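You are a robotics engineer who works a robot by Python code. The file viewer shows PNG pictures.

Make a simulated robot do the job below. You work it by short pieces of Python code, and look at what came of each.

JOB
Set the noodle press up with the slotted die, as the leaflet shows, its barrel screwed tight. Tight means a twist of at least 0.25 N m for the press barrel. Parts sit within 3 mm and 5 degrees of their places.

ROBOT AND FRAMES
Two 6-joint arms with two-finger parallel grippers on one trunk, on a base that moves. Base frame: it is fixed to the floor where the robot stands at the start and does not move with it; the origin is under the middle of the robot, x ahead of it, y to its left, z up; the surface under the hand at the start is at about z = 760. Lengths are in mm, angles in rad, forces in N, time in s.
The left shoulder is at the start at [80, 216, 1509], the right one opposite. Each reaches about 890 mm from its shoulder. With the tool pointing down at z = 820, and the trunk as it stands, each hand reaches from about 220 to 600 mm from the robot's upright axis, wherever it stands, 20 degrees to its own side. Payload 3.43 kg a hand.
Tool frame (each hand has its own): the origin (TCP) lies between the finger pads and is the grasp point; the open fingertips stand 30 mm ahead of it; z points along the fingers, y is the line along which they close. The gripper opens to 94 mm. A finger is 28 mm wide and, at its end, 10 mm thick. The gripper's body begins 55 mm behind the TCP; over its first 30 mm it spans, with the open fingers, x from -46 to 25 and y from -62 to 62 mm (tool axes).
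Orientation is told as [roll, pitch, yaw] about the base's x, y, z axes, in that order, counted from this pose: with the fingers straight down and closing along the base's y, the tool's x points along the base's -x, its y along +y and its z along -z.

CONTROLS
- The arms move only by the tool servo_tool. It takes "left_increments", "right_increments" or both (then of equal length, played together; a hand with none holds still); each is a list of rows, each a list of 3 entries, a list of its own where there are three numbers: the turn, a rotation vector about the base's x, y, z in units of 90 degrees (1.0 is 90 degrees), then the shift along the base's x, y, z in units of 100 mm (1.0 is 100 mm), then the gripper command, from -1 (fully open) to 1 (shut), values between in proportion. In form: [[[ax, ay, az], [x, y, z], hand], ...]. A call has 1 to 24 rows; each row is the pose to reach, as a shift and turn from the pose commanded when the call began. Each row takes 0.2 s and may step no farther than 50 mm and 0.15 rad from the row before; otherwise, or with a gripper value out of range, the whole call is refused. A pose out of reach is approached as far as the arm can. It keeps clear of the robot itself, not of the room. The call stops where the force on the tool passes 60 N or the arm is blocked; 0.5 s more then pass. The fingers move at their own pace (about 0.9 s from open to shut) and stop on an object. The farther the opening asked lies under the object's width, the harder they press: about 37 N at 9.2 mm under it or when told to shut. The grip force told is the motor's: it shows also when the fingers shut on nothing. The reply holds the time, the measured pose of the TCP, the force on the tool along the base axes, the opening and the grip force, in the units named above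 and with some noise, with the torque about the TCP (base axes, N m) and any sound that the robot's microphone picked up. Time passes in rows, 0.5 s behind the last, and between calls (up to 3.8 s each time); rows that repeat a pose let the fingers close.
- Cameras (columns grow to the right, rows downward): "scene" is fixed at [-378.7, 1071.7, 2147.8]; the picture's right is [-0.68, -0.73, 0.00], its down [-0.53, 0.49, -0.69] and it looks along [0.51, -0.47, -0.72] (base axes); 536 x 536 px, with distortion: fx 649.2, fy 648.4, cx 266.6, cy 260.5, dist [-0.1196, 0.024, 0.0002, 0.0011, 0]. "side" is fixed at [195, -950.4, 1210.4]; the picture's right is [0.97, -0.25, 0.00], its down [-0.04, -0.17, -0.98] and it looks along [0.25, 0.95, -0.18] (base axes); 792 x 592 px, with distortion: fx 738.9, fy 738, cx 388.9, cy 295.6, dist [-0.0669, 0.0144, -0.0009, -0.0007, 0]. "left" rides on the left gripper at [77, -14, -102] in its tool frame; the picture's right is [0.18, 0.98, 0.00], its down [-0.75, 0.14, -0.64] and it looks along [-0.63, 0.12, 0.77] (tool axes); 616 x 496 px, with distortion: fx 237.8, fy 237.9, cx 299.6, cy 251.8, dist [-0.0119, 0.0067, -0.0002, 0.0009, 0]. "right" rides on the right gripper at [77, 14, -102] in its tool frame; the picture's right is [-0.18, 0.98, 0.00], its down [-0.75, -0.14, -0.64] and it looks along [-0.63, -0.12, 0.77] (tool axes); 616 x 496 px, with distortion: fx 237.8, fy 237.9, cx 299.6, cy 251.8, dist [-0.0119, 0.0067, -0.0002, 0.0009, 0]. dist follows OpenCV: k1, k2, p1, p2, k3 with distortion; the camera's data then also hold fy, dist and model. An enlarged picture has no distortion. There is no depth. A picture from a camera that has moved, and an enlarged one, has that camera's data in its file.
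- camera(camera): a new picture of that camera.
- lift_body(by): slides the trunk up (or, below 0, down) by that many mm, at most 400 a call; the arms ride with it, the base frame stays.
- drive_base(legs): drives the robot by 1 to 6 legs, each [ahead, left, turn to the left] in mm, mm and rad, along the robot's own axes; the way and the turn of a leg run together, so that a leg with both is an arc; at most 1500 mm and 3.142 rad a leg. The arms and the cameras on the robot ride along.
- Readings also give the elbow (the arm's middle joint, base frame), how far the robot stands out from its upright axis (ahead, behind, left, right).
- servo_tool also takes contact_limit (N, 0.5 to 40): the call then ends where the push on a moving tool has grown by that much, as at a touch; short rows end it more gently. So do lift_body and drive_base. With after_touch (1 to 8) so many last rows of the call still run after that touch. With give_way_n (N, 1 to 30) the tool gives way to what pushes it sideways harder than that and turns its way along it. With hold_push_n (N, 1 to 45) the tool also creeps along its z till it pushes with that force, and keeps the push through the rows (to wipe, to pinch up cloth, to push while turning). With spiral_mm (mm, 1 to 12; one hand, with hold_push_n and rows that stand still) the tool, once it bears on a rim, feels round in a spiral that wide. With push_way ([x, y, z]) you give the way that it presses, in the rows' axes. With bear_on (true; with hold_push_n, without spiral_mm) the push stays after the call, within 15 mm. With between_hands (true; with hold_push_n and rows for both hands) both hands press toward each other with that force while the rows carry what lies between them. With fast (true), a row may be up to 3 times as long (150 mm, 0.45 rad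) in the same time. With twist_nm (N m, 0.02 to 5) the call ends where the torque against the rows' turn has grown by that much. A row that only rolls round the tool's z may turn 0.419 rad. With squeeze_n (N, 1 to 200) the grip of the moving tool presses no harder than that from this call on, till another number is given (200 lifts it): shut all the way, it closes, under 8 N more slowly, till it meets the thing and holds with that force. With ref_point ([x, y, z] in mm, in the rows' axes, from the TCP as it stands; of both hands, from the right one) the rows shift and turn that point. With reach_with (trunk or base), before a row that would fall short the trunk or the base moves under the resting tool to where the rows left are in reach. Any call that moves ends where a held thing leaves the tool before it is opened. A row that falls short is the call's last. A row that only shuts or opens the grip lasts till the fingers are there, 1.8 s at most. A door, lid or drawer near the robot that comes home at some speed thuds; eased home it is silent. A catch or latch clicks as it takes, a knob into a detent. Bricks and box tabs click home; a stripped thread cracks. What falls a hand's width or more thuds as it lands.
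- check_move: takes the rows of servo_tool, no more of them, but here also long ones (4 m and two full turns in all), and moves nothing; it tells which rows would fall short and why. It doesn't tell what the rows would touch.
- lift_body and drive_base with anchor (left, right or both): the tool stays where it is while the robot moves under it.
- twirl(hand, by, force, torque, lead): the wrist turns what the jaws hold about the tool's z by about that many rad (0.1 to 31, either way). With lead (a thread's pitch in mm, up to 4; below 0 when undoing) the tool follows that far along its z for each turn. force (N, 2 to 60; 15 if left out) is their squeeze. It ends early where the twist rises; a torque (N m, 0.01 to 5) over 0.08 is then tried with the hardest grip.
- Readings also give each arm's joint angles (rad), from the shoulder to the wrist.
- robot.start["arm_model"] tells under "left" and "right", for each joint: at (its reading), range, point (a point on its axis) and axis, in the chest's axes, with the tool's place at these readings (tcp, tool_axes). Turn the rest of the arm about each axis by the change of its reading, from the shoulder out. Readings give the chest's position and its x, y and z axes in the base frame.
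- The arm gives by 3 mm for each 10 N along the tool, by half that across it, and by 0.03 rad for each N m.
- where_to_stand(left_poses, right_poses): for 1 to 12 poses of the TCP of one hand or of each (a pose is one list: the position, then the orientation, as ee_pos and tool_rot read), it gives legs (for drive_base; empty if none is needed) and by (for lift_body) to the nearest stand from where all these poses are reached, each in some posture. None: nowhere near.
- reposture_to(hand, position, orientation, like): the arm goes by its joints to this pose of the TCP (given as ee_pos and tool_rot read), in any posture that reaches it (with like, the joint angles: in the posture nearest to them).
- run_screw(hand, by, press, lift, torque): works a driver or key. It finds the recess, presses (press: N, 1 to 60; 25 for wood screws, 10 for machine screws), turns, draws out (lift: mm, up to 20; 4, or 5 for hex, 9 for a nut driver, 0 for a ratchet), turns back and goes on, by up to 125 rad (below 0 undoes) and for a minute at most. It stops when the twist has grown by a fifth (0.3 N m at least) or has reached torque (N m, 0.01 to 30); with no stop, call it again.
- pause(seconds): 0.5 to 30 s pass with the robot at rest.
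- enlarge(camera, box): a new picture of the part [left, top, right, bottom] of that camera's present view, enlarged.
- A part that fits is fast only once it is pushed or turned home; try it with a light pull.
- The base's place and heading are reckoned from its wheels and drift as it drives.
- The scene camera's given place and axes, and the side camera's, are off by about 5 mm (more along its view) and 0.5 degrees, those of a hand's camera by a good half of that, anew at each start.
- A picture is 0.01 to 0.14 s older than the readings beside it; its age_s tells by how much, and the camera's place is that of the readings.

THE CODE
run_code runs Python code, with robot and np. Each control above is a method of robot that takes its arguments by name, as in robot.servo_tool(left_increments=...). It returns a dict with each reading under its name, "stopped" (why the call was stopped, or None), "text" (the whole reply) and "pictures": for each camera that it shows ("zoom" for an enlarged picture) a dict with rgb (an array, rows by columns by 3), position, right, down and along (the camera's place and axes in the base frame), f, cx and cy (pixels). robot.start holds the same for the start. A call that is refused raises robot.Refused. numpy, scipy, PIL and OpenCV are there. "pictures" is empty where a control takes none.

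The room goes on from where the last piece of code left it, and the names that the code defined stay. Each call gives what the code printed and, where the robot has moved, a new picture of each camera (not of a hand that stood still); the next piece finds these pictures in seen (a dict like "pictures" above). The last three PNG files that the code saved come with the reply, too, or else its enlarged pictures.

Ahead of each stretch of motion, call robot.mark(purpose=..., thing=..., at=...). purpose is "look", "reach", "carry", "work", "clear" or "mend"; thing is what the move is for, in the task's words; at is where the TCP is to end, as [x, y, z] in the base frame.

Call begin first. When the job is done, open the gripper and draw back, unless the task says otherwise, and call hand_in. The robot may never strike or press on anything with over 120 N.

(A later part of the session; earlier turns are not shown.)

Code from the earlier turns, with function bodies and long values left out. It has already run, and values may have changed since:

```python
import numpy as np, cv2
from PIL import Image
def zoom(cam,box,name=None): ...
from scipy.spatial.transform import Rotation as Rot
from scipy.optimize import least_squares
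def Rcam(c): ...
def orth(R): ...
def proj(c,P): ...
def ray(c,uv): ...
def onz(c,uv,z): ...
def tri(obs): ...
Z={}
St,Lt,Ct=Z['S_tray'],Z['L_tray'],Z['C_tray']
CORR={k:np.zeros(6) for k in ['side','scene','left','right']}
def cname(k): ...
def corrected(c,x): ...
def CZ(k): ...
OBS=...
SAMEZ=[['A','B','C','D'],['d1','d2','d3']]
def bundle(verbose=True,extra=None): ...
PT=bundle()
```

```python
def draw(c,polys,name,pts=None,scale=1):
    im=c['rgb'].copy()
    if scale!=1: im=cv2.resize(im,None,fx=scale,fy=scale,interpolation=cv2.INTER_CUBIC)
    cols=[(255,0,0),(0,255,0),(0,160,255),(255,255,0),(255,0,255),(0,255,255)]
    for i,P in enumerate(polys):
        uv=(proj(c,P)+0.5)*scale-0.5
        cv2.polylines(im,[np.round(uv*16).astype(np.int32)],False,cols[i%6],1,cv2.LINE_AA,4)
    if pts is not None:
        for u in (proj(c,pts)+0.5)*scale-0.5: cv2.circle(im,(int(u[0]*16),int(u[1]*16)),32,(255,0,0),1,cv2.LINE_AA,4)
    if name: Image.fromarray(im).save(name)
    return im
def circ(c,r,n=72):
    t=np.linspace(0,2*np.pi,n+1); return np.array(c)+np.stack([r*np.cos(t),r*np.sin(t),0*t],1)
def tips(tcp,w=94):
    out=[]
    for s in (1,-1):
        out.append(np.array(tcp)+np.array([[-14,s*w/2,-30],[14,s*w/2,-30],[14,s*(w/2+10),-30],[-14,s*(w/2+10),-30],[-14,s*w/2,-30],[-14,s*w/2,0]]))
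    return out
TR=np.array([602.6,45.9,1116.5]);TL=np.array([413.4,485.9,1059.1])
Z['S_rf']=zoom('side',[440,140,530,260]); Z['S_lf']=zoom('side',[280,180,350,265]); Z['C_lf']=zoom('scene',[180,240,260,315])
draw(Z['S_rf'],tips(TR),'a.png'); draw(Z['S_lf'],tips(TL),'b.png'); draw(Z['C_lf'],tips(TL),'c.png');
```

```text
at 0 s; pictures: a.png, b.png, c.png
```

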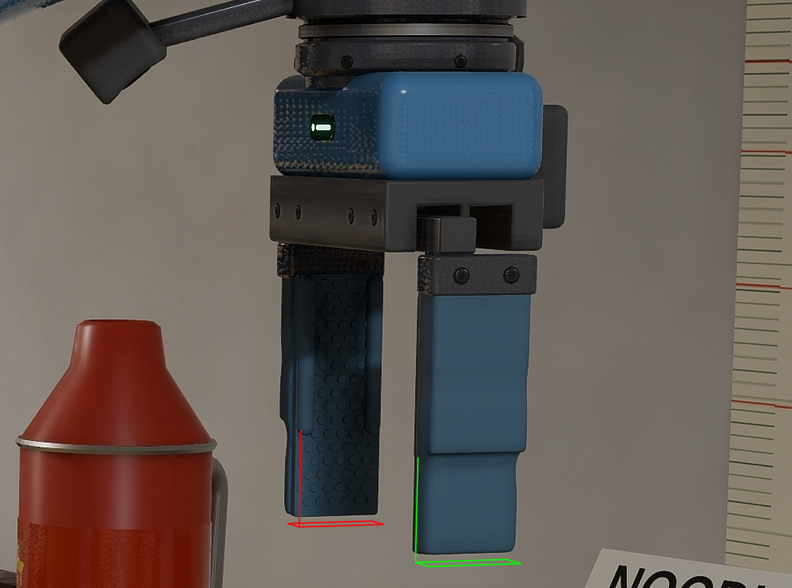

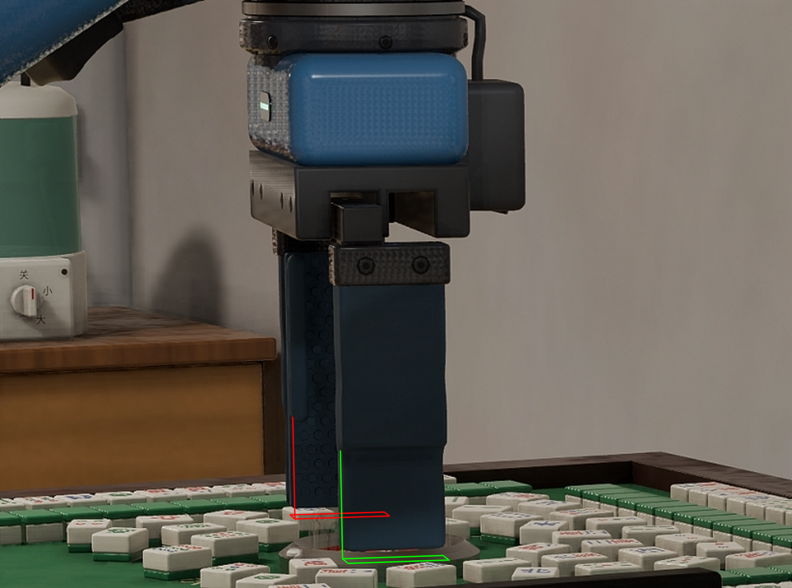

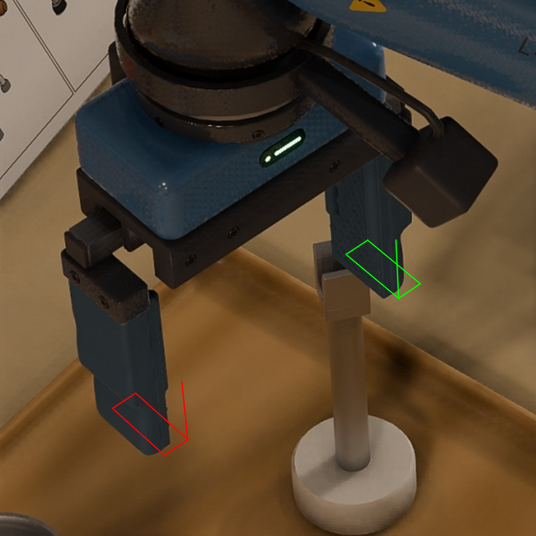

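```python
Z['L_f1']=zoom('left',[170,165,270,245]); Z['L_f2']=zoom('left',[345,195,445,275]); Z['R_f2']=zoom('right',[345,165,445,245]);Z['R_f1']=zoom('right',[170,185,270,265])
a=draw(Z['L_f1'],tips(TL),None); b=draw(Z['L_f2'],tips(TL),None); Image.fromarray(np.hstack([a,b])).save('a.png')
a=draw(Z['R_f1'],tips(TR),None); b=draw(Z['R_f2'],tips(TR),None); Image.fromarray(np.hstack([a,b])).save('b.png')
for k,T in [('L_f1',TL),('L_f2',TL),('R_f1',TR),('R_f2',TR),('S_rf',TR),('S_lf',TL),('C_lf',TL)]:
    print(k,[proj(Z[k],t[:4]).round(0).tolist() for t in tips(T)])
```

```text
L_f1 [[[1269.0, 254.0], [1172.0, 473.0], [1256.0, 486.0], [1362.0, 270.0]], [[308.0, 85.0], [315.0, 340.0], [217.0, 324.0], [197.0, 66.0]]]
L_f2 [[[195.0, 69.0], [97.0, 288.0], [181.0, 301.0], [288.0, 85.0]], [[-769.0, -100.0], [-762.0, 155.0], [-861.0, 140.0], [-881.0, -120.0]]]
R_f1 [[[1253.0, -25.0], [1249.0, 226.0], [1346.0, 211.0], [1363.0, -44.0]], [[303.0, 139.0], [402.0, 355.0], [318.0, 368.0], [211.0, 155.0]]]
R_f2 [[[178.0, 97.0], [174.0, 348.0], [272.0, 333.0], [289.0, 78.0]], [[-774.0, 261.0], [-675.0, 478.0], [-759.0, 491.0], [-866.0, 277.0]]]
S_rf [[[299.0, 526.0], [383.0, 524.0], [371.0, 521.0], [287.0, 523.0]], [[415.0, 562.0], [506.0, 559.0], [520.0, 563.0], [429.0, 566.0]]]
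S_lf [[[294.0, 518.0], [389.0, 515.0], [384.0, 512.0], [290.0, 514.0]], [[342.0, 558.0], [442.0, 555.0], [448.0, 560.0], [347.0, 563.0]]]
C_lf [[[187.0, 439.0], [135.0, 393.0], [112.0, 408.0], [164.0, 455.0]], [[398.0, 298.0], [346.0, 254.0], [367.0, 240.0], [420.0, 283.0]]]
at 0 s; pictures: a.png, b.png
```

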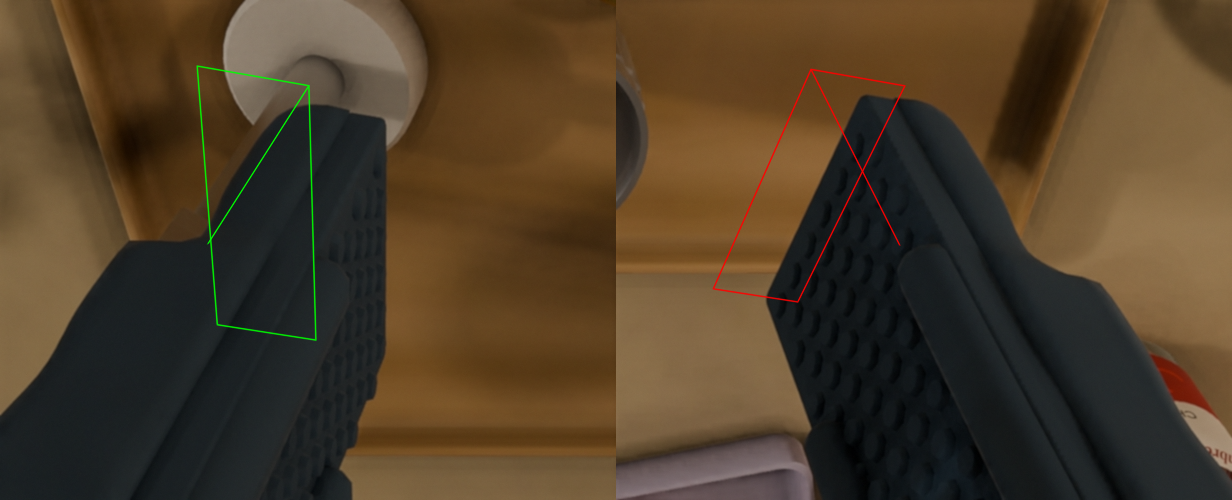

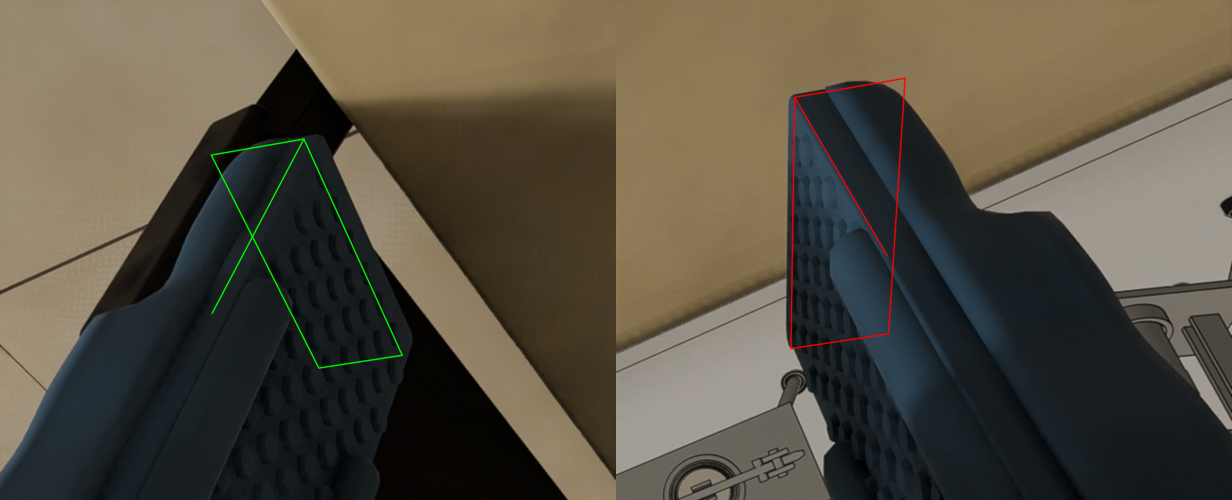

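```python
FIX=[] # (pic, uv, point, sigma mm)
hw=13.3;ho=46.6
FIX+=[('L_f1',(386,118),TL+[-hw,-ho,-30],.5),('L_f1',(386,355),TL+[hw,-ho,-30],.5),('L_f2',(247,95),TL+[-hw,ho,-30],.5),('L_f2',(150,298),TL+[hw,ho,-30],.5)]
FIX+=[('R_f1',(321,134),TR+[-hw,-ho,-30],.5),('R_f1',(413,340),TR+[hw,-ho,-30],.5),('R_f2',(173,94),TR+[-hw,ho,-30],.5),('R_f2',(170,342),TR+[hw,ho,-30],.5)]
FIX+=[('S_rf',(378,514),TR+[hw,ho,-30],.6),('S_rf',(294,516),TR+[-hw,ho,-30],.6),('S_rf',(412,551),TR+[-hw,-ho,-30],.6),('S_lf',(340,548),TL+[-hw,-ho,-30],.7),('S_lf',(445,549),TL+[hw,-57,-30],.7)]
FIX+=[('C_lf',(170,444),TL+[-hw,ho,-30],.8),('C_lf',(151,457),TL+[-hw,56,-30],1.0),('C_lf',(96,413),TL+[hw,56,-30],1.0)]
def bundle(verbose=True,extra=None):
    names=list(OBS); cams=list(CORR)
    P0=np.array([tri([(CZ(k),uv) for k,uv in OBS[n]])[0] for n in names])
    sig={'side':[4,4,6,.007,.007,.007],'scene':[4,4,6,.007,.007,.007],'left':[3,3,4,.005,.005,.005],'right':[3,3,4,.005,.005,.005]}
    def f(x):
        cs={c:x[6*i:6*i+6] for i,c in enumerate(cams)}
        P={n:x[24+3*i:27+3*i] for i,n in enumerate(names)}
        r=[];cache={}
        def cam(k):
            if k not in cache: cache[k]=corrected(Z[k],cs[cname(k)])
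            return cache[k]
        for n in names:
            for k,uv in OBS[n]:
                c=cam(k); dist=np.linalg.norm(P[n]-c['position'])
                r+=list((proj(c,P[n])[0]-uv)*dist/c['f']/0.5)
        for k,uv,Q,s in FIX:
            c=cam(k); dist=np.linalg.norm(Q-c['position'])
            r+=list((proj(c,Q)[0]-uv)*dist/c['f']/s)
        for c in cams: r+=list(cs[c]/sig[c])
        for g in SAMEZ:
            for n in g[1:]: r.append((P[n][2]-P[g[0]][2])/0.2)
        if extra: r+=list(extra(P))
        return np.array(r)
    x0=np.concatenate([CORR[c] for c in cams]+[P0.ravel()])
    s=least_squares(f,x0,loss='soft_l1',f_scale=2,x_scale=np.array([1,1,1,.002,.002,.002]*4+[1]*P0.size))
    for i,c in enumerate(cams): CORR[c]=s.x[6*i:6*i+6]
    P={n:s.x[24+3*i:27+3*i] for i,n in enumerate(names)}
    if verbose:
        for c in cams: print(c,CORR[c][:3].round(1),np.degrees(CORR[c][3:]).round(2))
        for n in names: print(n,P[n].round(1),tri([(CZ(k),uv) for k,uv in OBS[n]])[1])
        print([ (k,((proj(CZ(k),Q)[0]-uv)*np.linalg.norm(Q-Z[k]['position'])/Z[k]['f']).round(1).tolist()) for k,uv,Q,s in FIX])
    return P
def rect(P):
    d=P['A']+P['C']-P['B']-P['D']
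    return [d[0]/.3,d[1]/.3,np.dot(P['B']-P['A'],P['D']-P['A'])/180/.3]
PT=bundle(extra=rect)
for a,b in ['AB','DC','AD','BC']:
    d=PT[b]-PT[a]; print(a,b,np.linalg.norm(d).round(1),np.degrees(np.arctan2(d[1],d[0])).round(2))
```

```text
side [2.9 1.8 0.8] [ 0.06  0.07 -0.07]
scene [ 2.  -1.9  1. ] [ 0.04 -0.15 -0.24]
left [-5.5 -1.2 -2.4] [-0.13  0.37  0.08]
right [ 0.   1.5 -2.8] [-0.08  0.17  0.1 ]
A [ 526.  -108.1  850.1] [0.2 0.1 0.3]
B [482.2  64.6 850.1] [0.4 0.4]
C [577.3  88.4 850.1] [0.2 0.2]
D [621.2 -84.1 850. ] [0.6 0.4 0.3]
d1 [449.9 447.5 785.2] [0.4 0.3 0.4]
d2 [431.3 524.8 785.2] [0.3 0.2 0.2]
d3 [419.  613.4 785.2] [0.3 0.4 0.3]
bt [508.7 542.3 865.6] [0.9 1.5 0.6]
pl [511.3 368.4 785.5] [0.5 0.5]
pin [ 524.6   45.  1004.9] [0.4 0.5 0.3]
blk1 [317.1 619.9 779.7] [0.3 0.2 0. ]
[('L_f1', [0.4, -0.0]), ('L_f1', [0.3, -0.3]), ('L_f2', [-0.2, -0.0]), ('L_f2', [-0.2, 0.1]), ('R_f1', [0.3, 0.2]), ('R_f1', [0.1, -0.2]), ('R_f2', [-0.4, 0.6]), ('R_f2', [-0.3, -0.8]), ('S_rf', [-0.3, -0.1]), ('S_rf', [0.8, 0.0]), ('S_rf', [-0.2, -0.1]), ('S_lf', [-0.1, -0.5]), ('S_lf', [-1.0, -0.3]), ('C_lf', [0.1, -0.8]), ('C_lf', [-0.8, -0.2]), ('C_lf', [1.0, -0.3])]
A B 178.1 104.22
D C 177.9 104.27
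A D 98.2 14.15
B C 98.0 14.01
at 0 s; pictures: none, as the robot has not moved
```

```python
from scipy.ndimage import map_coordinates, gaussian_filter
def edgepts(c,cen,r,ang=None,rng=6,n=90,sm=1.0):
    im=np.stack([gaussian_filter(c['rgb'][...,i].astype(float),sm) for i in range(3)])
    t=np.linspace(0,2*np.pi,n,endpoint=False) if ang is None else np.radians(np.linspace(ang[0],ang[1],n))
    P=lambda t:np.array(cen)+np.stack([r*np.cos(t),r*np.sin(t),0*t],1)
    u=proj(c,P(t)); tg=proj(c,P(t+1e-3))-u; tg/=np.linalg.norm(tg,axis=1)[:,None]; nr=np.stack([tg[:,1],-tg[:,0]],1)
    s=np.arange(-rng,rng+.01,.25); out=[]
    H,W=im.shape[1:]
    for a,b,tt in zip(u,nr,t):
        if not(rng<a[0]<W-rng and rng<a[1]<H-rng): continue
        q=a+s[:,None]*b
        v=np.stack([map_coordinates(im[i],[q[:,1],q[:,0]],order=1) for i in range(3)])
        g=np.linalg.norm(np.gradient(v,axis=1),axis=0); j=np.argmax(g)
        if 0<j<len(s)-1 and g[j]>0.25: out.append((tt,*q[j],*b))
    return np.array(out)
def fitcirc(views,cen,r,fix={},it=(8,5,3),verbose=True):
    x=np.array([*cen,r],float)
    for k,v in fix.items(): x[k]=v
    free=[i for i in range(4) if i not in fix]
    for rng in it:
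        E=[(c,edgepts(c,x[:3],x[3],ang,rng)) for c,ang in views]
        def f(y):
            xx=x.copy(); xx[free]=y; rr=[]
            for c,e in E:
                t=e[:,0]; P=xx[:3]+np.stack([xx[3]*np.cos(t),xx[3]*np.sin(t),0*t],1)
                rr.append(((proj(c,P)-e[:,1:3])*e[:,3:5]).sum(1))
            return np.concatenate(rr)
        s=least_squares(f,x[free],loss='cauchy',f_scale=.8); x[free]=s.x
    if verbose: print(x.round(2),'med px',np.median(abs(s.fun)).round(2))
    return x
c0=tri([(CZ('R_ring'),(226,270)),(CZ('S_press'),(402,239))])[0];print(c0)
V=[(CZ('R_ring'),None),(CZ('S_press'),None),(CZ('C_press'),None)]
ro=fitcirc(V,c0,37); ri=fitcirc(V,ro[:3],31.5)
for v in V: fitcirc([v],ro[:3],ro[3],fix={2:ro[2]})
Vt=[(CZ('L_tray'),None),(CZ('S_tray'),None),(CZ('C_tray'),None)]
die=fitcirc(Vt,PT['d2'],27.5); bar=fitcirc(Vt,PT['bt'],28.5)
draw(CZ('R_ring'),[circ(ro[:3],ro[3]),circ(ri[:3],ri[3])],'a.png',scale=2)
draw(CZ('S_press'),[circ(ro[:3],ro[3]),circ(ri[:3],ri[3]),circ([*ro[:2],850],ro[3])],'b.png')
draw(CZ('S_tray'),[circ(die[:3],die[3]),circ(bar[:3],bar[3]),circ([*bar[:2],768],bar[3]),circ(PT['pl'],25)],'c.png',scale=1.5);
```

```text
[552.8 -19.3 867. ]
[554.14 -19.6  867.6   36.63] med px 0.27
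[554.12 -19.58 867.63  31.24] med px 0.28
[554.16 -19.65 867.6   36.61] med px 0.24
[553.93 -19.33 867.6   36.86] med px 0.25
[554.35 -19.15 867.6   36.92] med px 0.15
[431.09 524.68 784.84  28.31] med px 0.55
[509.69 542.76 865.78  27.39] med px 0.82
at 0 s; pictures: a.png, b.png, c.png
```

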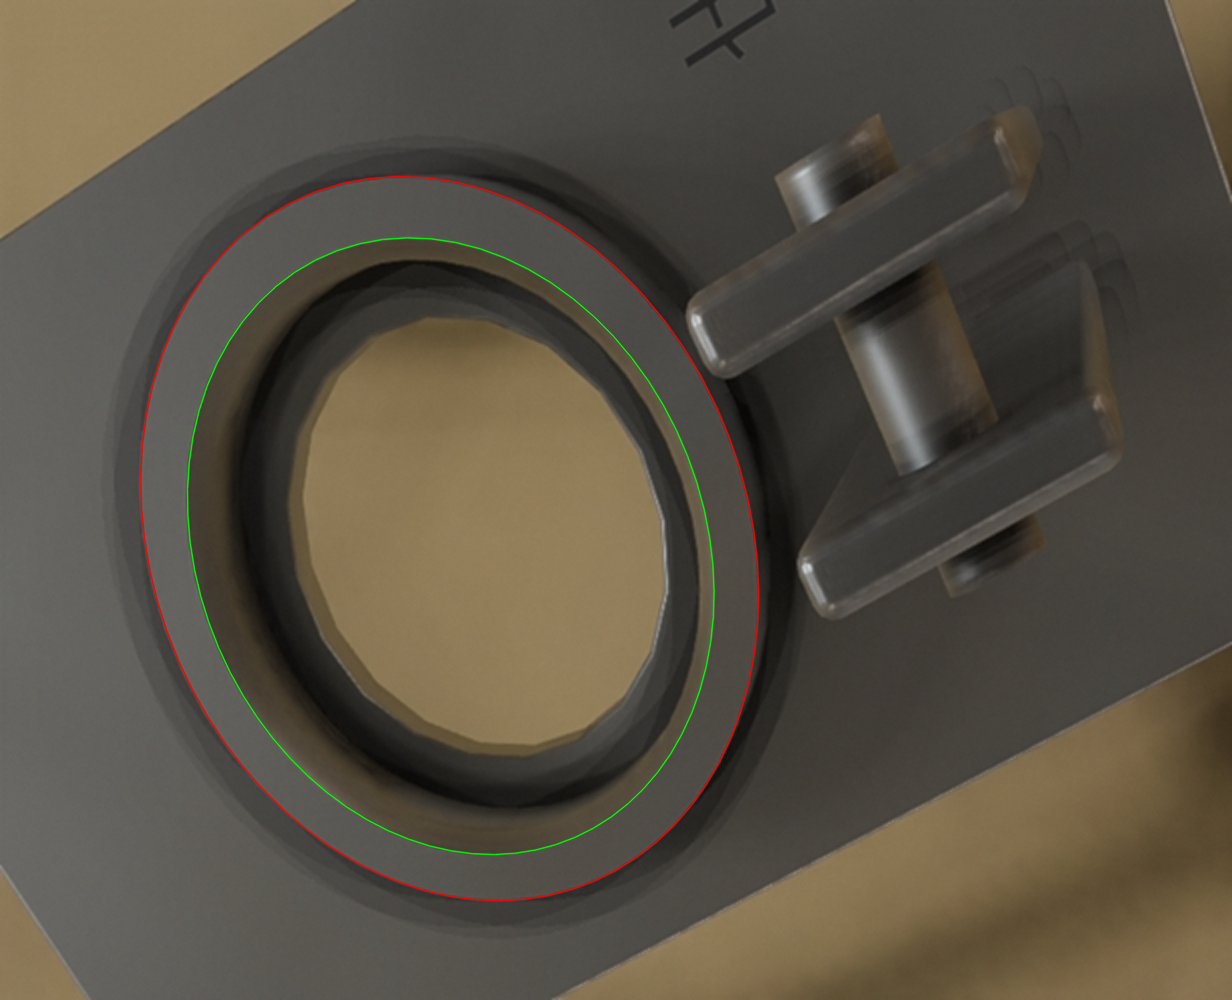

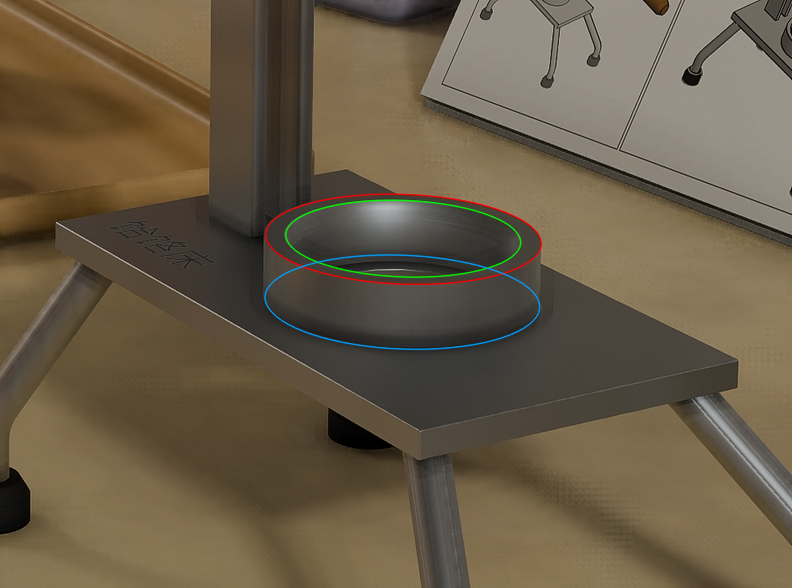

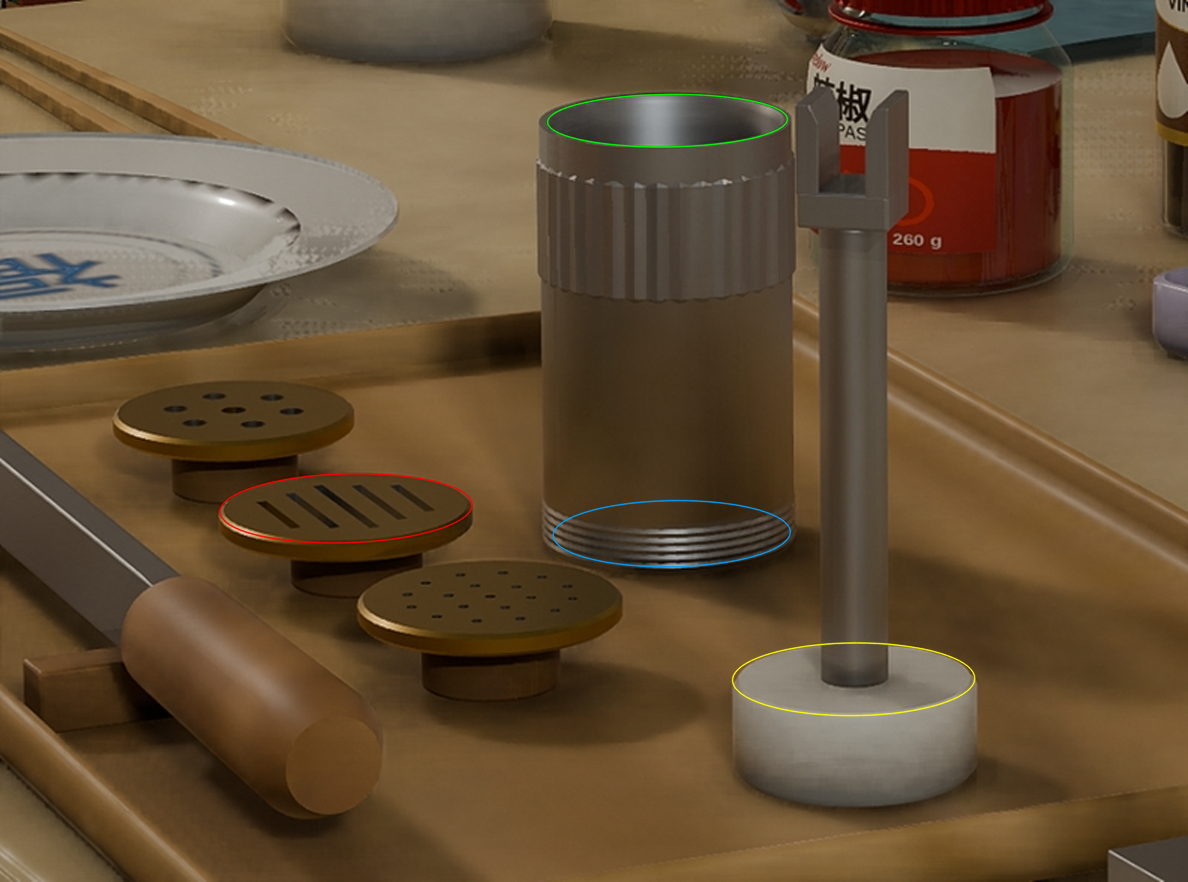

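```python
O=ro[:2].copy(); TH=np.radians(104.2)
U=np.array([np.cos(TH),np.sin(TH),0]); W=np.array([np.sin(TH),-np.cos(TH),0]) # U toward post, W to +x side
def PF(u,w,z): return np.array([O[0],O[1],0])+u*U+w*W+np.array([0,0,z])
def toPF(P): d=np.asarray(P)-[O[0],O[1],0]; return np.array([d@U,d@W,P[2]]).round(1)
def onplane(c,uv,p0,n):
    d=ray(c,uv); return c['position']+d*((np.array(p0)-c['position'])@n)/(d@n)
print('seat');fitcirc([(CZ('R_ring'),None),(CZ('C_press'),(-120,20))],[*O,851],29.5,it=(5,3))
print('hole');fitcirc([(CZ('R_ring'),(0,180)),(CZ('C_press'),(-120,20))],[*O,850],24.5,fix={2:850.1},it=(5,3))
for n in 'ABCD': print(n,toPF(PT[n]))
print('pin',toPF(PT['pin']))
# post cheeks' tops
Rr,Sp,Cp=CZ('R_ring'),CZ('S_post'),CZ('C_press')
print('cheek -x front-outer',toPF(tri([(Rr,(341,151)),(Sp,(335,146)),(Cp,(215,93))])[0]))
print('cheek -x back-outer',toPF(tri([(Rr,(502,55)),(Sp,(245,119)),(Cp,(184,121))])[0]))
print('cheek +x front-outer',toPF(tri([(Rr,(413,311)),(Sp,(456,134)),(Cp,(174,76))])[0]))
print('cheek +x front-inner',toPF(tri([(Rr,(397,278)),(Sp,(431,138)),(Cp,(182,80))])[0]))
print('cheek -x front-inner',toPF(tri([(Rr,(358,191)),(Sp,(360,142)),(Cp,(207,89))])[0]))
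for uv in [(266,203),(266,254),(250,228),(282,228)]: print(toPF(onplane(Sp,uv,PT['pin'],W)))
# fork
Sf=CZ('S_fork'); Cf=CZ('C_lf')
pl=PT['pl'];
for nm,uv in dict(a=(287,197),b=(309,197),c=(342,162),d=(419,203),e=(439,203),f=(472,169),g=(287,340),h=(325,340),i=(403,343),j=(440,345),k=(289,394),l=(440,400),m=(472,365),n=(400,308),o=(360,306)).items():
    print(nm,onplane(Sf,uv,pl,np.array([.25,.97,0])).round(1))
Z['C_fork']=zoom('scene',[215,262,250,297],'a.png')
Z['S_die']=zoom('side',[300,358,345,392],'b.png')
Z['S_bar']=zoom('side',[325,318,390,382],'c.png')
```

```text
seat
[554.25 -19.97 850.6   29.27] med px 0.48
hole
[554.55 -19.76 850.1   23.55] med px 0.31
A [-78.8 -49.  850.1]
B [ 99.3 -49.1 850.1]
C [ 99.   49.  850.1]
D [-78.9  49.2 850. ]
pin [  69.9  -12.8 1004.9]
cheek -x front-outer [  58.5   -9.7 1017.5]
cheek -x back-outer [  81.7   -9.1 1017.9]
cheek +x front-outer [  58.5    9.8 1017.6]
cheek +x front-inner [  58.5    5.8 1017.3]
cheek -x front-inner [  58.4   -5.5 1017.7]
[  71.1  -12.8 1008.1]
[  70.9  -12.8 1001.1]
[  75.1  -12.8 1004. ]
[  67.   -12.8 1005.4]
a [500.8 371.1 906.1]
b [503.4 370.4 906.1]
c [507.4 369.4 910.5]
d [516.6 367.  905.3]
e [519.  366.4 905.3]
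f [522.9 365.4 909.6]
g [500.7 371.1 888. ]
h [505.2 369.9 887.9]
i [514.6 367.5 887.5]
j [519.  366.4 887.3]
k [500.9 371.  881.1]
l [519.  366.4 880.3]
m [522.9 365.4 884.7]
n [514.3 367.6 892. ]
o [509.5 368.8 892.3]
at 0 s; pictures: a.png, b.png, c.png
```

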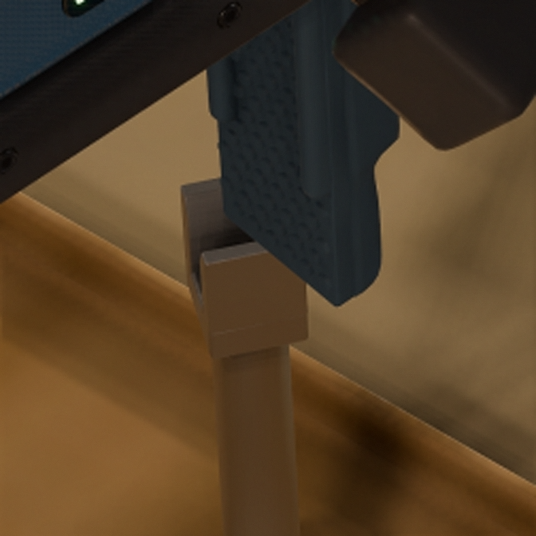

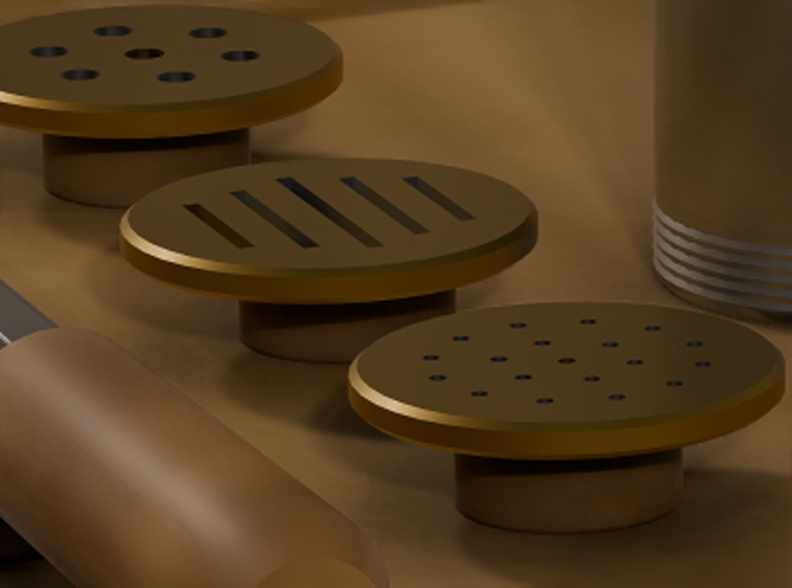

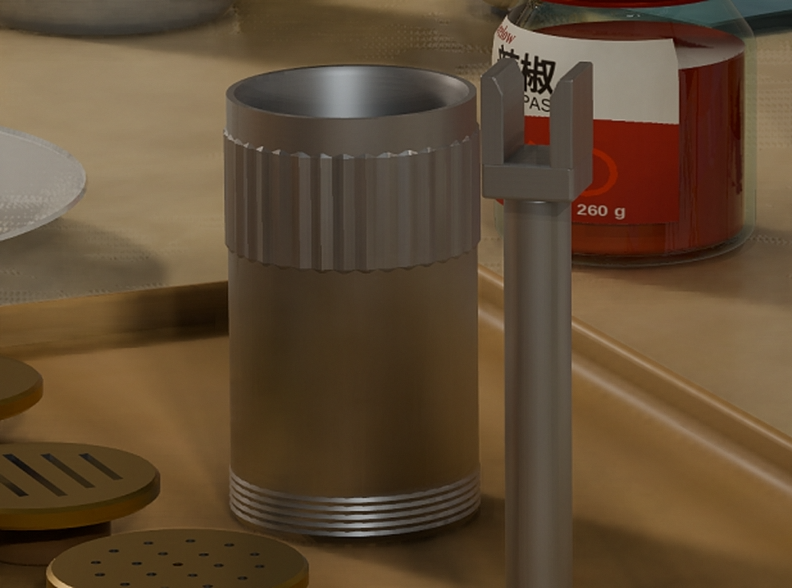

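```python
Cf=CZ('C_fork'); Sf=CZ('S_fork')
def forkpts(x):
    cx,cy,a,hl,hw_,z0,z1=x; u=np.array([np.cos(a),np.sin(a),0]); w=np.array([np.sin(a),-np.cos(a),0])
    return lambda su,sw,z: np.array([cx,cy,0])+su*hl*u+sw*hw_*w+[0,0,(z0,z1)[z]]
ob=[(Sf,(-1,-1,0),(288,394)),(Sf,(-1,1,0),(440,400)),(Sf,(1,1,0),(472,365)),(Sf,(1,1,1),(472,169)),(Sf,(-1,1,1),(439,203)),(Sf,(-1,-1,1),(286,197)),
    (Cf,(-1,-1,0),(308,340)),(Cf,(1,-1,0),(211,357)),(Cf,(1,-1,1),(203,263)),(Cf,(1,1,1),(181,186))]
s=least_squares(lambda x:np.concatenate([proj(c,forkpts(x)(*k))[0]-uv for c,k,uv in ob]),[511,368,1.1,8,9.5,882,908])
FK0=s.x;print('fork',s.x.round(2),np.degrees(s.x[2]),s.fun.round(1))
# slots
Lt=CZ('L_tray'); a=onz(Lt,(435,132.5),785.2); b=onz(Lt,(525,132.5),785.2); print('slots',np.degrees(np.arctan2(*(b-a)[1::-1])))
# lever
Ll,Cn,Sl,Lh=CZ('L_lever'),CZ('C_nose'),CZ('S_lever'),CZ('L_handle')
Z['C_handle']=zoom('scene',[228,312,283,367],'a.png'); Ch=CZ('C_handle')
print('nose top -x',tri([(Ll,(484,194)),(Cn,(171,290)),(Sl,(121,90))]))
print('nose top +x',tri([(Ll,(470,238)),(Cn,(146,268)),(Sl,(160,86))]))
print('stop pin -x end',tri([(Ll,(306,149)),(Cn,(312,214)),(Sl,(135,184))]))
Z['S_leaf2']=zoom('side',[535,280,625,347],'b.png')
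S0=corrected(robot.start['pictures']['side'],CORR['side']);C0=corrected(robot.start['pictures']['scene'],CORR['scene'])
print('chair',tri([(S0,(641,421)),(C0,(318,155))]))
print('leaflet',tri([(S0,(528,252)),(C0,(115,192))]),tri([(S0,(706,277)),(C0,(199,115))]),tri([(S0,(471,381)),(C0,(171,277))]))
```

```text
fork [511.73 367.34   1.09   8.91   9.57 883.12 908.01] 62.563873998970344 [ 0.2 -1.9 -0.9 -0.   1.   2.   0.2  2.5 -0.8 -0.8  0.8 -2.1  1.  -1.7 -0.4  1.6  1.4  1.  -1.5 -0. ]
slots 100.62816865735363
nose top -x (array([334.5, 641.5, 799.8]), array([0.6, 0.4, 0.5]))
nose top +x (array([341.9, 642.4, 800.1]), array([0.3, 0.2, 0.3]))
stop pin -x end (array([333.8, 606.1, 790.3]), array([0.7, 0.3, 0.8]))
chair (array([ 726.6, -183.9,  891.7]), array([1.5, 1.5]))
leaflet (array([ 869.9,  462.8, 1025.6]), array([0.6, 0.6])) (array([1003.7,   66.6, 1024.8]), array([0.9, 0.9])) (array([728.3, 416.3, 767.9]), array([1.4, 1.4]))
at 0 s; pictures: a.png, b.png
```

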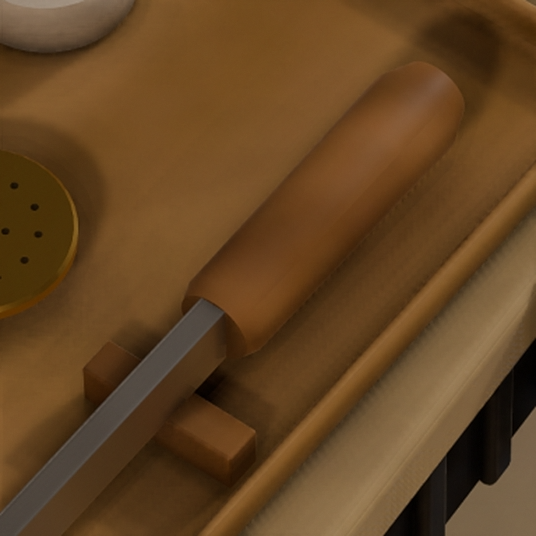

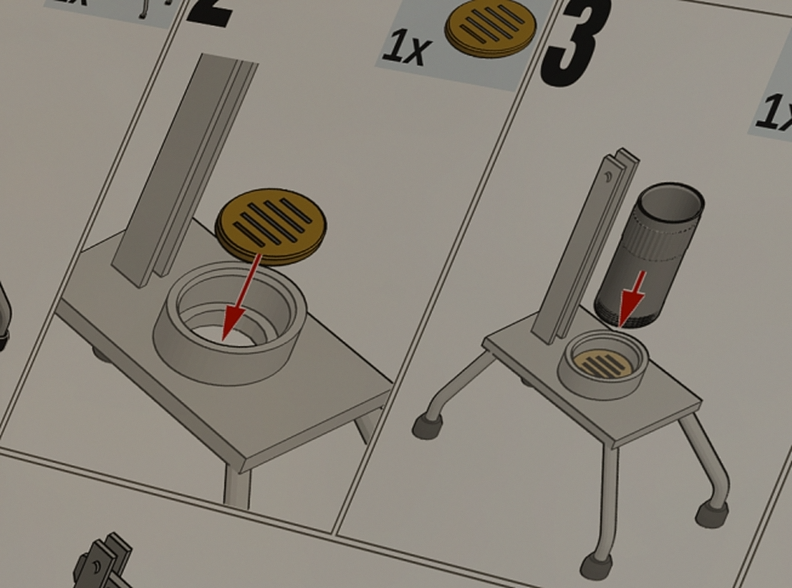

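```python
Srf=CZ('S_rf'); Slf=CZ('S_lf'); Clf=CZ('C_lf')
for nm,uv in dict(barNear=(387,250),barFar=(270,243),barTop=(386,181),blueNear=(380,120),blueFar=(275,120)).items():
    print(nm,(onplane(Srf,uv,TR+[-25,0,0],np.array([1,0,0]))-TR).round(1))
print('bar corner',(tri([(Slf,(297,236)),(Clf,(170,290))])[0]-TL).round(1))
print('bar corner2',(tri([(Slf,(469,168)),(Clf,(77,171))])[0]-TL).round(1))
print('mount',(tri([(Slf,(449,243)),(Clf,(61,253))])[0]-TL).round(1))
for nm,uv in dict(boxR=(567,105),boxRb=(567,225)).items(): print(nm,(onplane(Srf,uv,TR+[46,0,0],np.array([1,0,0]))-TR).round(1))
AM=robot.start['arm_model']
def fk(hand,q,chest=np.array([0.1,-0.3,1508.4])):
    m=AM[hand]; R=np.eye(3); t=np.zeros(3); pts=[]
    for i in range(7):
        a=np.array(m['axis'][i]); p=np.array(m['point'][i]); pts.append(R@p+t+chest)
        if np.linalg.norm(a)<.5: continue
        Ri=Rot.from_rotvec(a/np.linalg.norm(a)*(q[i]-m['at'][i])).as_matrix()
        t=t+R@(p-Ri@p); R=R@Ri
    return R@np.array(m['tcp'])+t+chest, R@np.array(m['tool_axes']).T, np.array(pts)
R0=np.diag([-1.,1,-1])
def Rt(yaw,roll=0,pitch=0): return Rot.from_euler('xyz',[roll,pitch,yaw]).as_matrix()@R0
def ik(hand,p,R,q0=None,chest=np.array([0.1,-0.3,1508.4])):
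    m=AM[hand]; q0=np.array(m['at'] if q0 is None else q0,float); idx=[0,1,3,4,5,6]
    def f(x):
        q=np.zeros(7);q[idx]=x; P,Q,_=fk(hand,q,chest)
        return np.r_[P-p,200*Rot.from_matrix(Q@R.T).as_rotvec()]
    s=least_squares(f,q0[idx]); q=np.zeros(7);q[idx]=s.x
    return q.round(3),round(float(np.linalg.norm(s.fun)),1)
for nm,p,y in [('die',[431,525,810],55),('ring',[554,-20,897],59),('barrel',[509,542,880],50),('barrel up',[554,-20,1000],104),('plunger',[512,367,912],62),('pl up',[554,-20,1112],104),('pl mid',[470,150,1060],104),('lever',[365,500,815],100),('lever in',[569,-78,1012],104),('lever in',[578,-115,1030],104)]:
    print(nm,ik('left',np.array(p),Rt(np.radians(y))))
```

```text
barNear [-25.  -52.4  55.2]
barFar [-25.   42.2  54. ]
barTop [-25.  -50.6  74.2]
blueNear [-25.  -45.2  90.9]
blueFar [-25.   39.5  90.8]
bar corner [-13.6  42.2  47.5]
bar corner2 [35.9 39.9 65.5]
mount [30.9 54.  42.1]
boxR [ 46.  -13.2  95. ]
boxRb [ 46.  -15.6  60.4]
die (array([ 0.723,  0.562,  0.   ,  0.422, -0.   , -0.984,  0.237]), 0.0)
ring (array([-0.461,  0.608,  0.   ,  0.659,  0.   , -1.267,  1.49 ]), 0.0)
barrel (array([ 0.651,  0.802,  0.   ,  0.218, -0.   , -1.016,  0.222]), 1.5)
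barrel up (array([-0.461,  0.511,  0.   ,  1.157,  0.   , -1.669,  2.276]), 0.0)
plunger (array([ 0.338,  0.303,  0.   ,  1.205,  0.   , -1.508,  0.745]), 0.0)
pl up (array([-0.461,  0.561,  0.   ,  1.429,  0.   , -1.99 ,  2.276]), 0.0)
pl mid (array([-0.166,  0.161,  0.   ,  1.87 ,  0.   , -2.032,  1.981]), 0.0)
lever (array([ 0.785,  0.227,  0.   ,  0.993, -0.   , -1.22 ,  0.961]), 0.0)
lever in (array([-0.54 ,  0.662,  0.   ,  0.936,  0.   , -1.598,  2.355]), 0.0)
lever in (array([-0.586,  0.778,  0.   ,  0.779,  0.   , -1.557,  2.401]), 0.0)
at 0 s; pictures: none, as the robot has not moved
```

```python
from scipy.interpolate import CubicSpline, PchipInterpolator
ST={'r':robot.start}
def upd(r):
    if r.get('left_ee_pos') is not None: ST['r']=r
    return r
def pose(hand):
    r=ST['r']; return np.array(r[hand+'_ee_pos'],float), Rot.from_euler('xyz',r[hand+'_tool_rot'])
CMD={'left':[TL.copy(),Rot.identity()],'right':[TR.copy(),Rot.identity()]}
GR={'left':-1.0,'right':-1.0}
def gcmd(w): return float(np.clip(1-2*w/94.,-1,1))
def bez(pts,rad=60,n=30):
    pts=[np.array(p,float) for p in pts]; out=[pts[0]]
    for i in range(1,len(pts)-1):
        a,b,c=pts[i-1:i+2]; rr=rad[i-1] if hasattr(rad,'__len__') else rad
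        la=np.linalg.norm(a-b); lc=np.linalg.norm(c-b)
        da=min(rr,la*(1 if i==1 else .5)); dc=min(rr,lc*(1 if i==len(pts)-2 else .5))
        p0=b+(a-b)/la*da; p2=b+(c-b)/lc*dc
        for t in np.linspace(0,1,n): out.append((1-t)**2*p0+2*t*(1-t)*b+t*t*p2)
    out.append(pts[-1]); out=np.array(out)
    s=np.r_[0,np.cumsum(np.linalg.norm(np.diff(out,axis=0),axis=1))]
    return out,s
def prof(n,ramp=.3):
    t=(np.arange(n*20)+.5)/(n*20); v=np.minimum(1,np.minimum(t,1-t)/ramp); v=np.sin(v*np.pi/2)
    c=np.cumsum(v); return (c/c[-1])[19::20]
def plan(hand,wps,rot=None,n=None,step=40,rad=60,g=None,rs=(0,1),gs=(0,1),ramp=.3):
    p0,r0=CMD[hand]; P,s=bez([p0]+list(wps),rad); L=s[-1]
    r1=r0 if rot is None else (rot if isinstance(rot,Rot) else Rot.from_euler('z',rot,degrees=True))
    rv=(r1*r0.inv()).as_rotvec()
    def mk(n):
        f=prof(n,ramp); pos=np.stack([np.interp(f*L,s,P[:,i]) for i in range(3)],1)
        fr=np.clip((f-rs[0])/(rs[1]-rs[0]),0,1); fg=np.clip((f-gs[0])/(gs[1]-gs[0]),0,1)
        return pos,fr,fg
    if n is None:
        for n in range(2,200):
            pos,fr,fg=mk(n)
            if np.linalg.norm(np.diff(np.vstack([p0,pos]),axis=0),axis=1).max()<=step and np.diff(np.r_[0,fr]).max()*np.linalg.norm(rv)<=.145: break
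    pos,fr,fg=mk(n); g0=GR[hand]; g1=g0 if g is None else g
    rows=[[(rv*a/(np.pi/2)).tolist(),((p-p0)/100).tolist(),float(g0+(g1-g0)*b)] for p,a,b in zip(pos,fr,fg)]
    return dict(hand=hand,rows=rows,pos=pos,rots=[Rot.from_rotvec(rv*a)*r0 for a in fr],end=[pos[-1].copy(),r1],g=g1)
def brief(r,hand='left'):
    print('t',r['t'],'stopped:',r['stopped'],'| pos',r[hand+'_ee_pos'],'rot',np.degrees(r[hand+'_tool_rot']).round(2),'F',r[hand+'_contact_force'],'T',r[hand+'_ft_torque'],'w',r[hand+'_width'],'gf',r[hand+'_grip_force'],'chest',r['chest position'])
    q=r[hand+'_joint angles']; ch=np.array(r['chest position']); P,Q,_=fk(hand,q,np.zeros(3))
    print('   cmd',CMD[hand][0].round(1),'fk',(ch+np.array(r['chest axes']).T@P).round(1),'q',q,'base',r['robot x, y, heading'])
    ex=[l for l in r['text'].split('\n') if not l.startswith(('left_','right_','t:','trunk travel','robot x','stands out','chest'))]
    if ex: print('   ',ex)
def run(*pls,**kw):
    r=upd(robot.servo_tool(**{p['hand']+'_increments':p['rows'] for p in pls},**kw))
    for p in pls:
        h=p['hand']; GR[h]=p['g']
        CMD[h]=list(p['end']) if not r['stopped'] else list(pose(h))
    brief(r,pls[0]['hand']); return r
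def chk(*pls):
    r=robot.check_move(**{p['hand']+'_increments':p['rows'] for p in pls}); print(r['text'])
DIE=np.array([431.2,524.7,785.2])
pl_=plan('left',[[DIE[0],DIE[1],930],[DIE[0],DIE[1],855]],rot=10.6,n=14,g=gcmd(70),rad=120)
pr_=plan('right',[[620,-220,1100],[570,-450,1100]],n=14,rad=200)
print(np.linalg.norm(np.diff(pr_['pos'],axis=0),axis=1).round(0))
chk(pl_,pr_)
chk(plan('left',[[DIE[0],DIE[1],930],[DIE[0],DIE[1],809]],rot=10.6,n=14,g=gcmd(70),rad=120))
chk(plan('left',[[509,542,930],[509,542,878]],rot=10.6,n=14,g=gcmd(70),rad=120))
```

```text
[24. 37. 44. 46. 46. 46. 46. 46. 46. 44. 37. 24.  8.]
every row is in reach
every row is in reach
left hand would fall short: row 14 (row 14: the arm is stretched; short by 3.0 mm and 0.0 rad; the last pose is in reach with the trunk moved by -100.0 mm; with reach_with the robot looks for a place from which the rows are in reach)
at 0 s; pictures: scene, side
```

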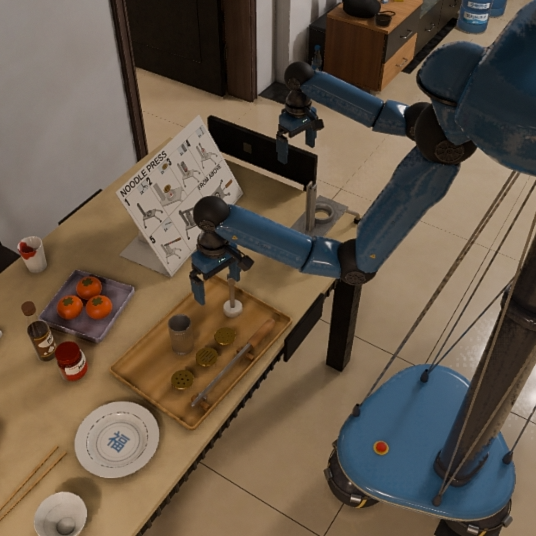

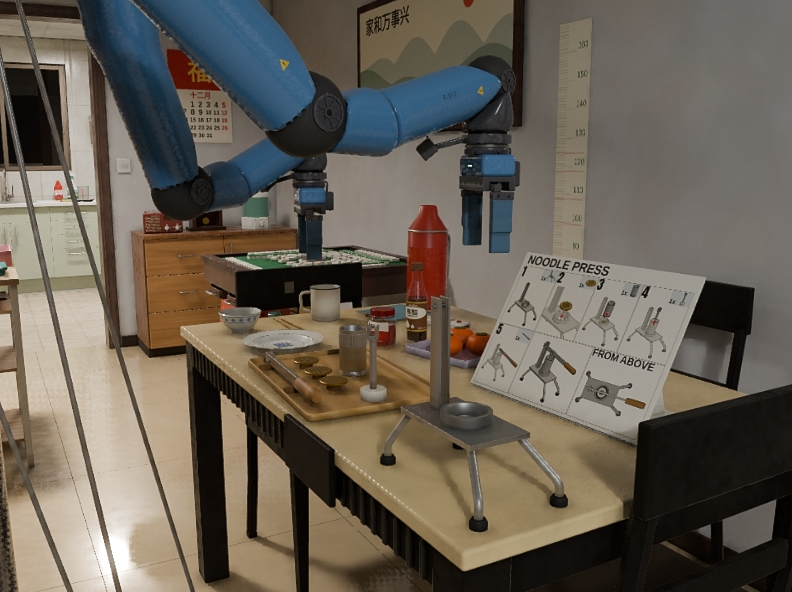

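```python
robot.mark(purpose='reach',thing='slotted die',at=[431,525,810])
r=run(pl_,pr_); brief(r,'right')
p=r['pictures'].get('left'); print(p['position'] if p else r['pictures'].keys())
```

```text
t 4.0 stopped: None | pos [430.8, 524.5, 854.1] rot [ 0.11  0.17 10.49] F [0.9, -0.5, 0.0] T [0.02, 0.02, 0.01] w 69.8 gf 0.0 chest [0.0, -0.5, 1508.4]
   cmd [431.2 524.7 855. ] fk [430.2 523.7 853.9] q [0.721, 0.403, 0.0, 0.862, -0.002, -1.269, -0.538] base [-0.7, -0.3, -0.003]
    ["left joints allow a turn about the tool's z of: [2.443, -3.491]", "right joints allow a turn about the tool's z of: [3.316, -2.443]"]
t 4.0 stopped: None | pos [570.8, -448.6, 1099.5] rot [ 0.    0.   -0.06] F [-0.3, -0.4, 0.5] T [-0.03, 0.01, 0.0] w 93.9 gf 0.1 chest [0.0, -0.5, 1508.4]
   cmd [ 570. -450. 1100.] fk [ 570.  -450.1 1100.2] q [0.445, 0.592, 0.0, 1.337, 0.0, -1.929, -0.445] base [-0.7, -0.3, -0.003]
    ["left joints allow a turn about the tool's z of: [2.443, -3.491]", "right joints allow a turn about the tool's z of: [3.316, -2.443]"]
dict_keys([])
at 4 s; pictures: scene, right, left, side
```

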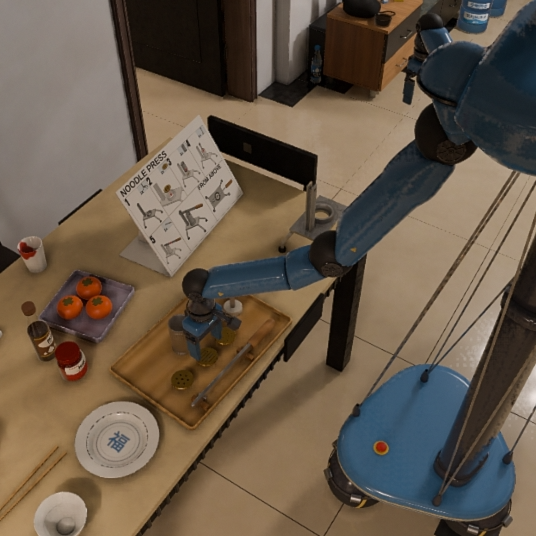

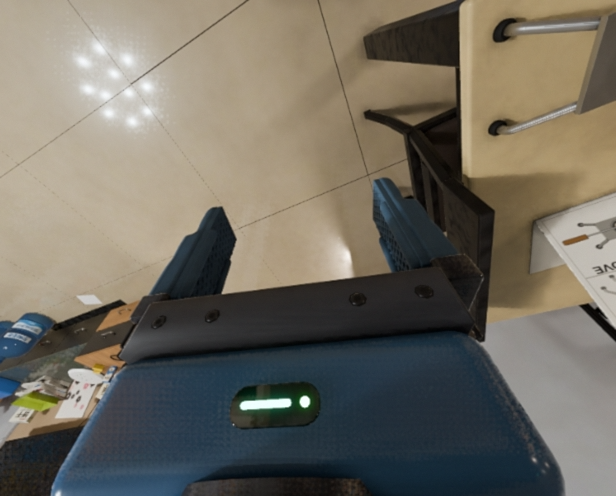

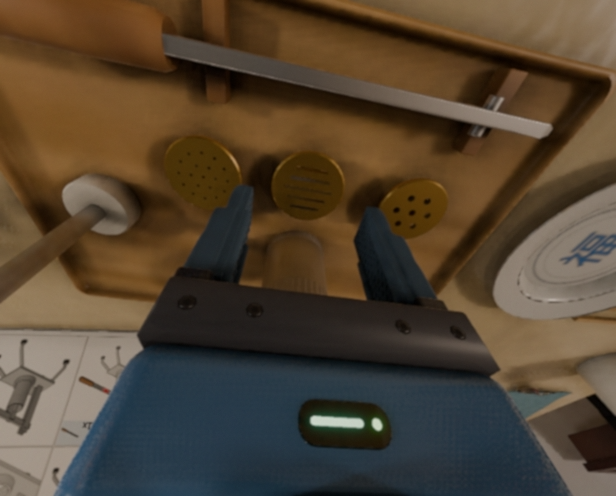

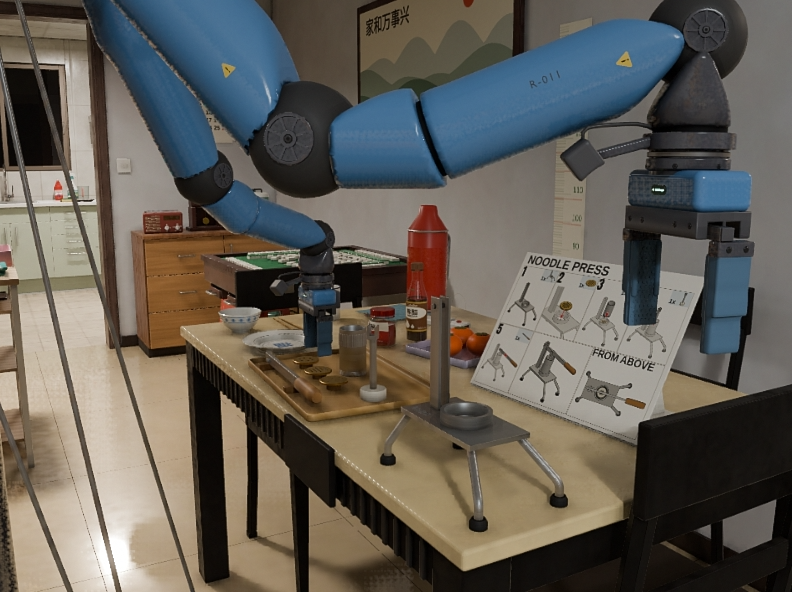

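```python
def toolR(r,hand='left'): return Rot.from_euler('xyz',r[hand+'_tool_rot']).as_matrix()@R0
def mount(c,r,hand='left'):
    Q=toolR(r,hand); return (Q.T@(c['position']-np.array(r[hand+'_ee_pos']))).round(1), (Q.T@c['right']).round(4),(Q.T@c['along']).round(4)
print(mount(robot.start['pictures']['left'],robot.start)); print(mount(seen['left'],ST['r']))
print(mount(robot.start['pictures']['right'],robot.start,'right')); print(mount(seen['right'],ST['r'],'right'))
def tipsT(p,Q,w,hw=13.3):
    return [p+np.array([[hw,s*w/2,0],[hw,s*w/2,30],[-hw,s*w/2,30],[-hw,s*(w/2+10),30],[hw,s*(w/2+10),30],[hw,s*w/2,30]])@Q.T for s in (1,-1)]
def mytips(r=None):
    r=r or ST['r']; return tipsT(np.array(r['left_ee_pos']),toolR(r),r['left_width'])
Z['L1_die']=zoom('left',[220,130,400,270])
c=CZ('L1_die'); d=fitcirc([(c,None)],[*DIE[:2],784.6],28.3,fix={2:784.6})
d2=fitcirc([(c,None),(CZ('L_tray'),None)],[*DIE[:2],784.6],28.3)
draw(c,[circ(d[:3],d[3])]+mytips(),'a.png',scale=1.5)
Z['S1']=zoom('side',[280,310,380,395]); draw(CZ('S1'),mytips()+[circ([*DIE[:2],784],28.4),circ([*DIE[:2],780],28.4)],'b.png',scale=1.5);
```

```text
(array([ 76.5, -13.3, -99.4]), array([0.187, 0.982, 0.   ]), array([-0.631,  0.12 ,  0.766]))
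(array([  75.6,  -13.3, -101.1]), array([0.183, 0.983, 0.003]), array([-0.631,  0.116,  0.767]))
(array([  77.2,   14.9, -101. ]), array([-0.182,  0.983,  0.001]), array([-0.631, -0.118,  0.767]))
(array([  76.4,   13.5, -102.3]), array([-0.184,  0.983,  0.001]), array([-0.631, -0.119,  0.767]))
[431.44 524.37 784.6   27.7 ] med px 0.49
[431.87 524.73 783.36  28.02] med px 0.62
at 4 s; pictures: a.png, b.png
```

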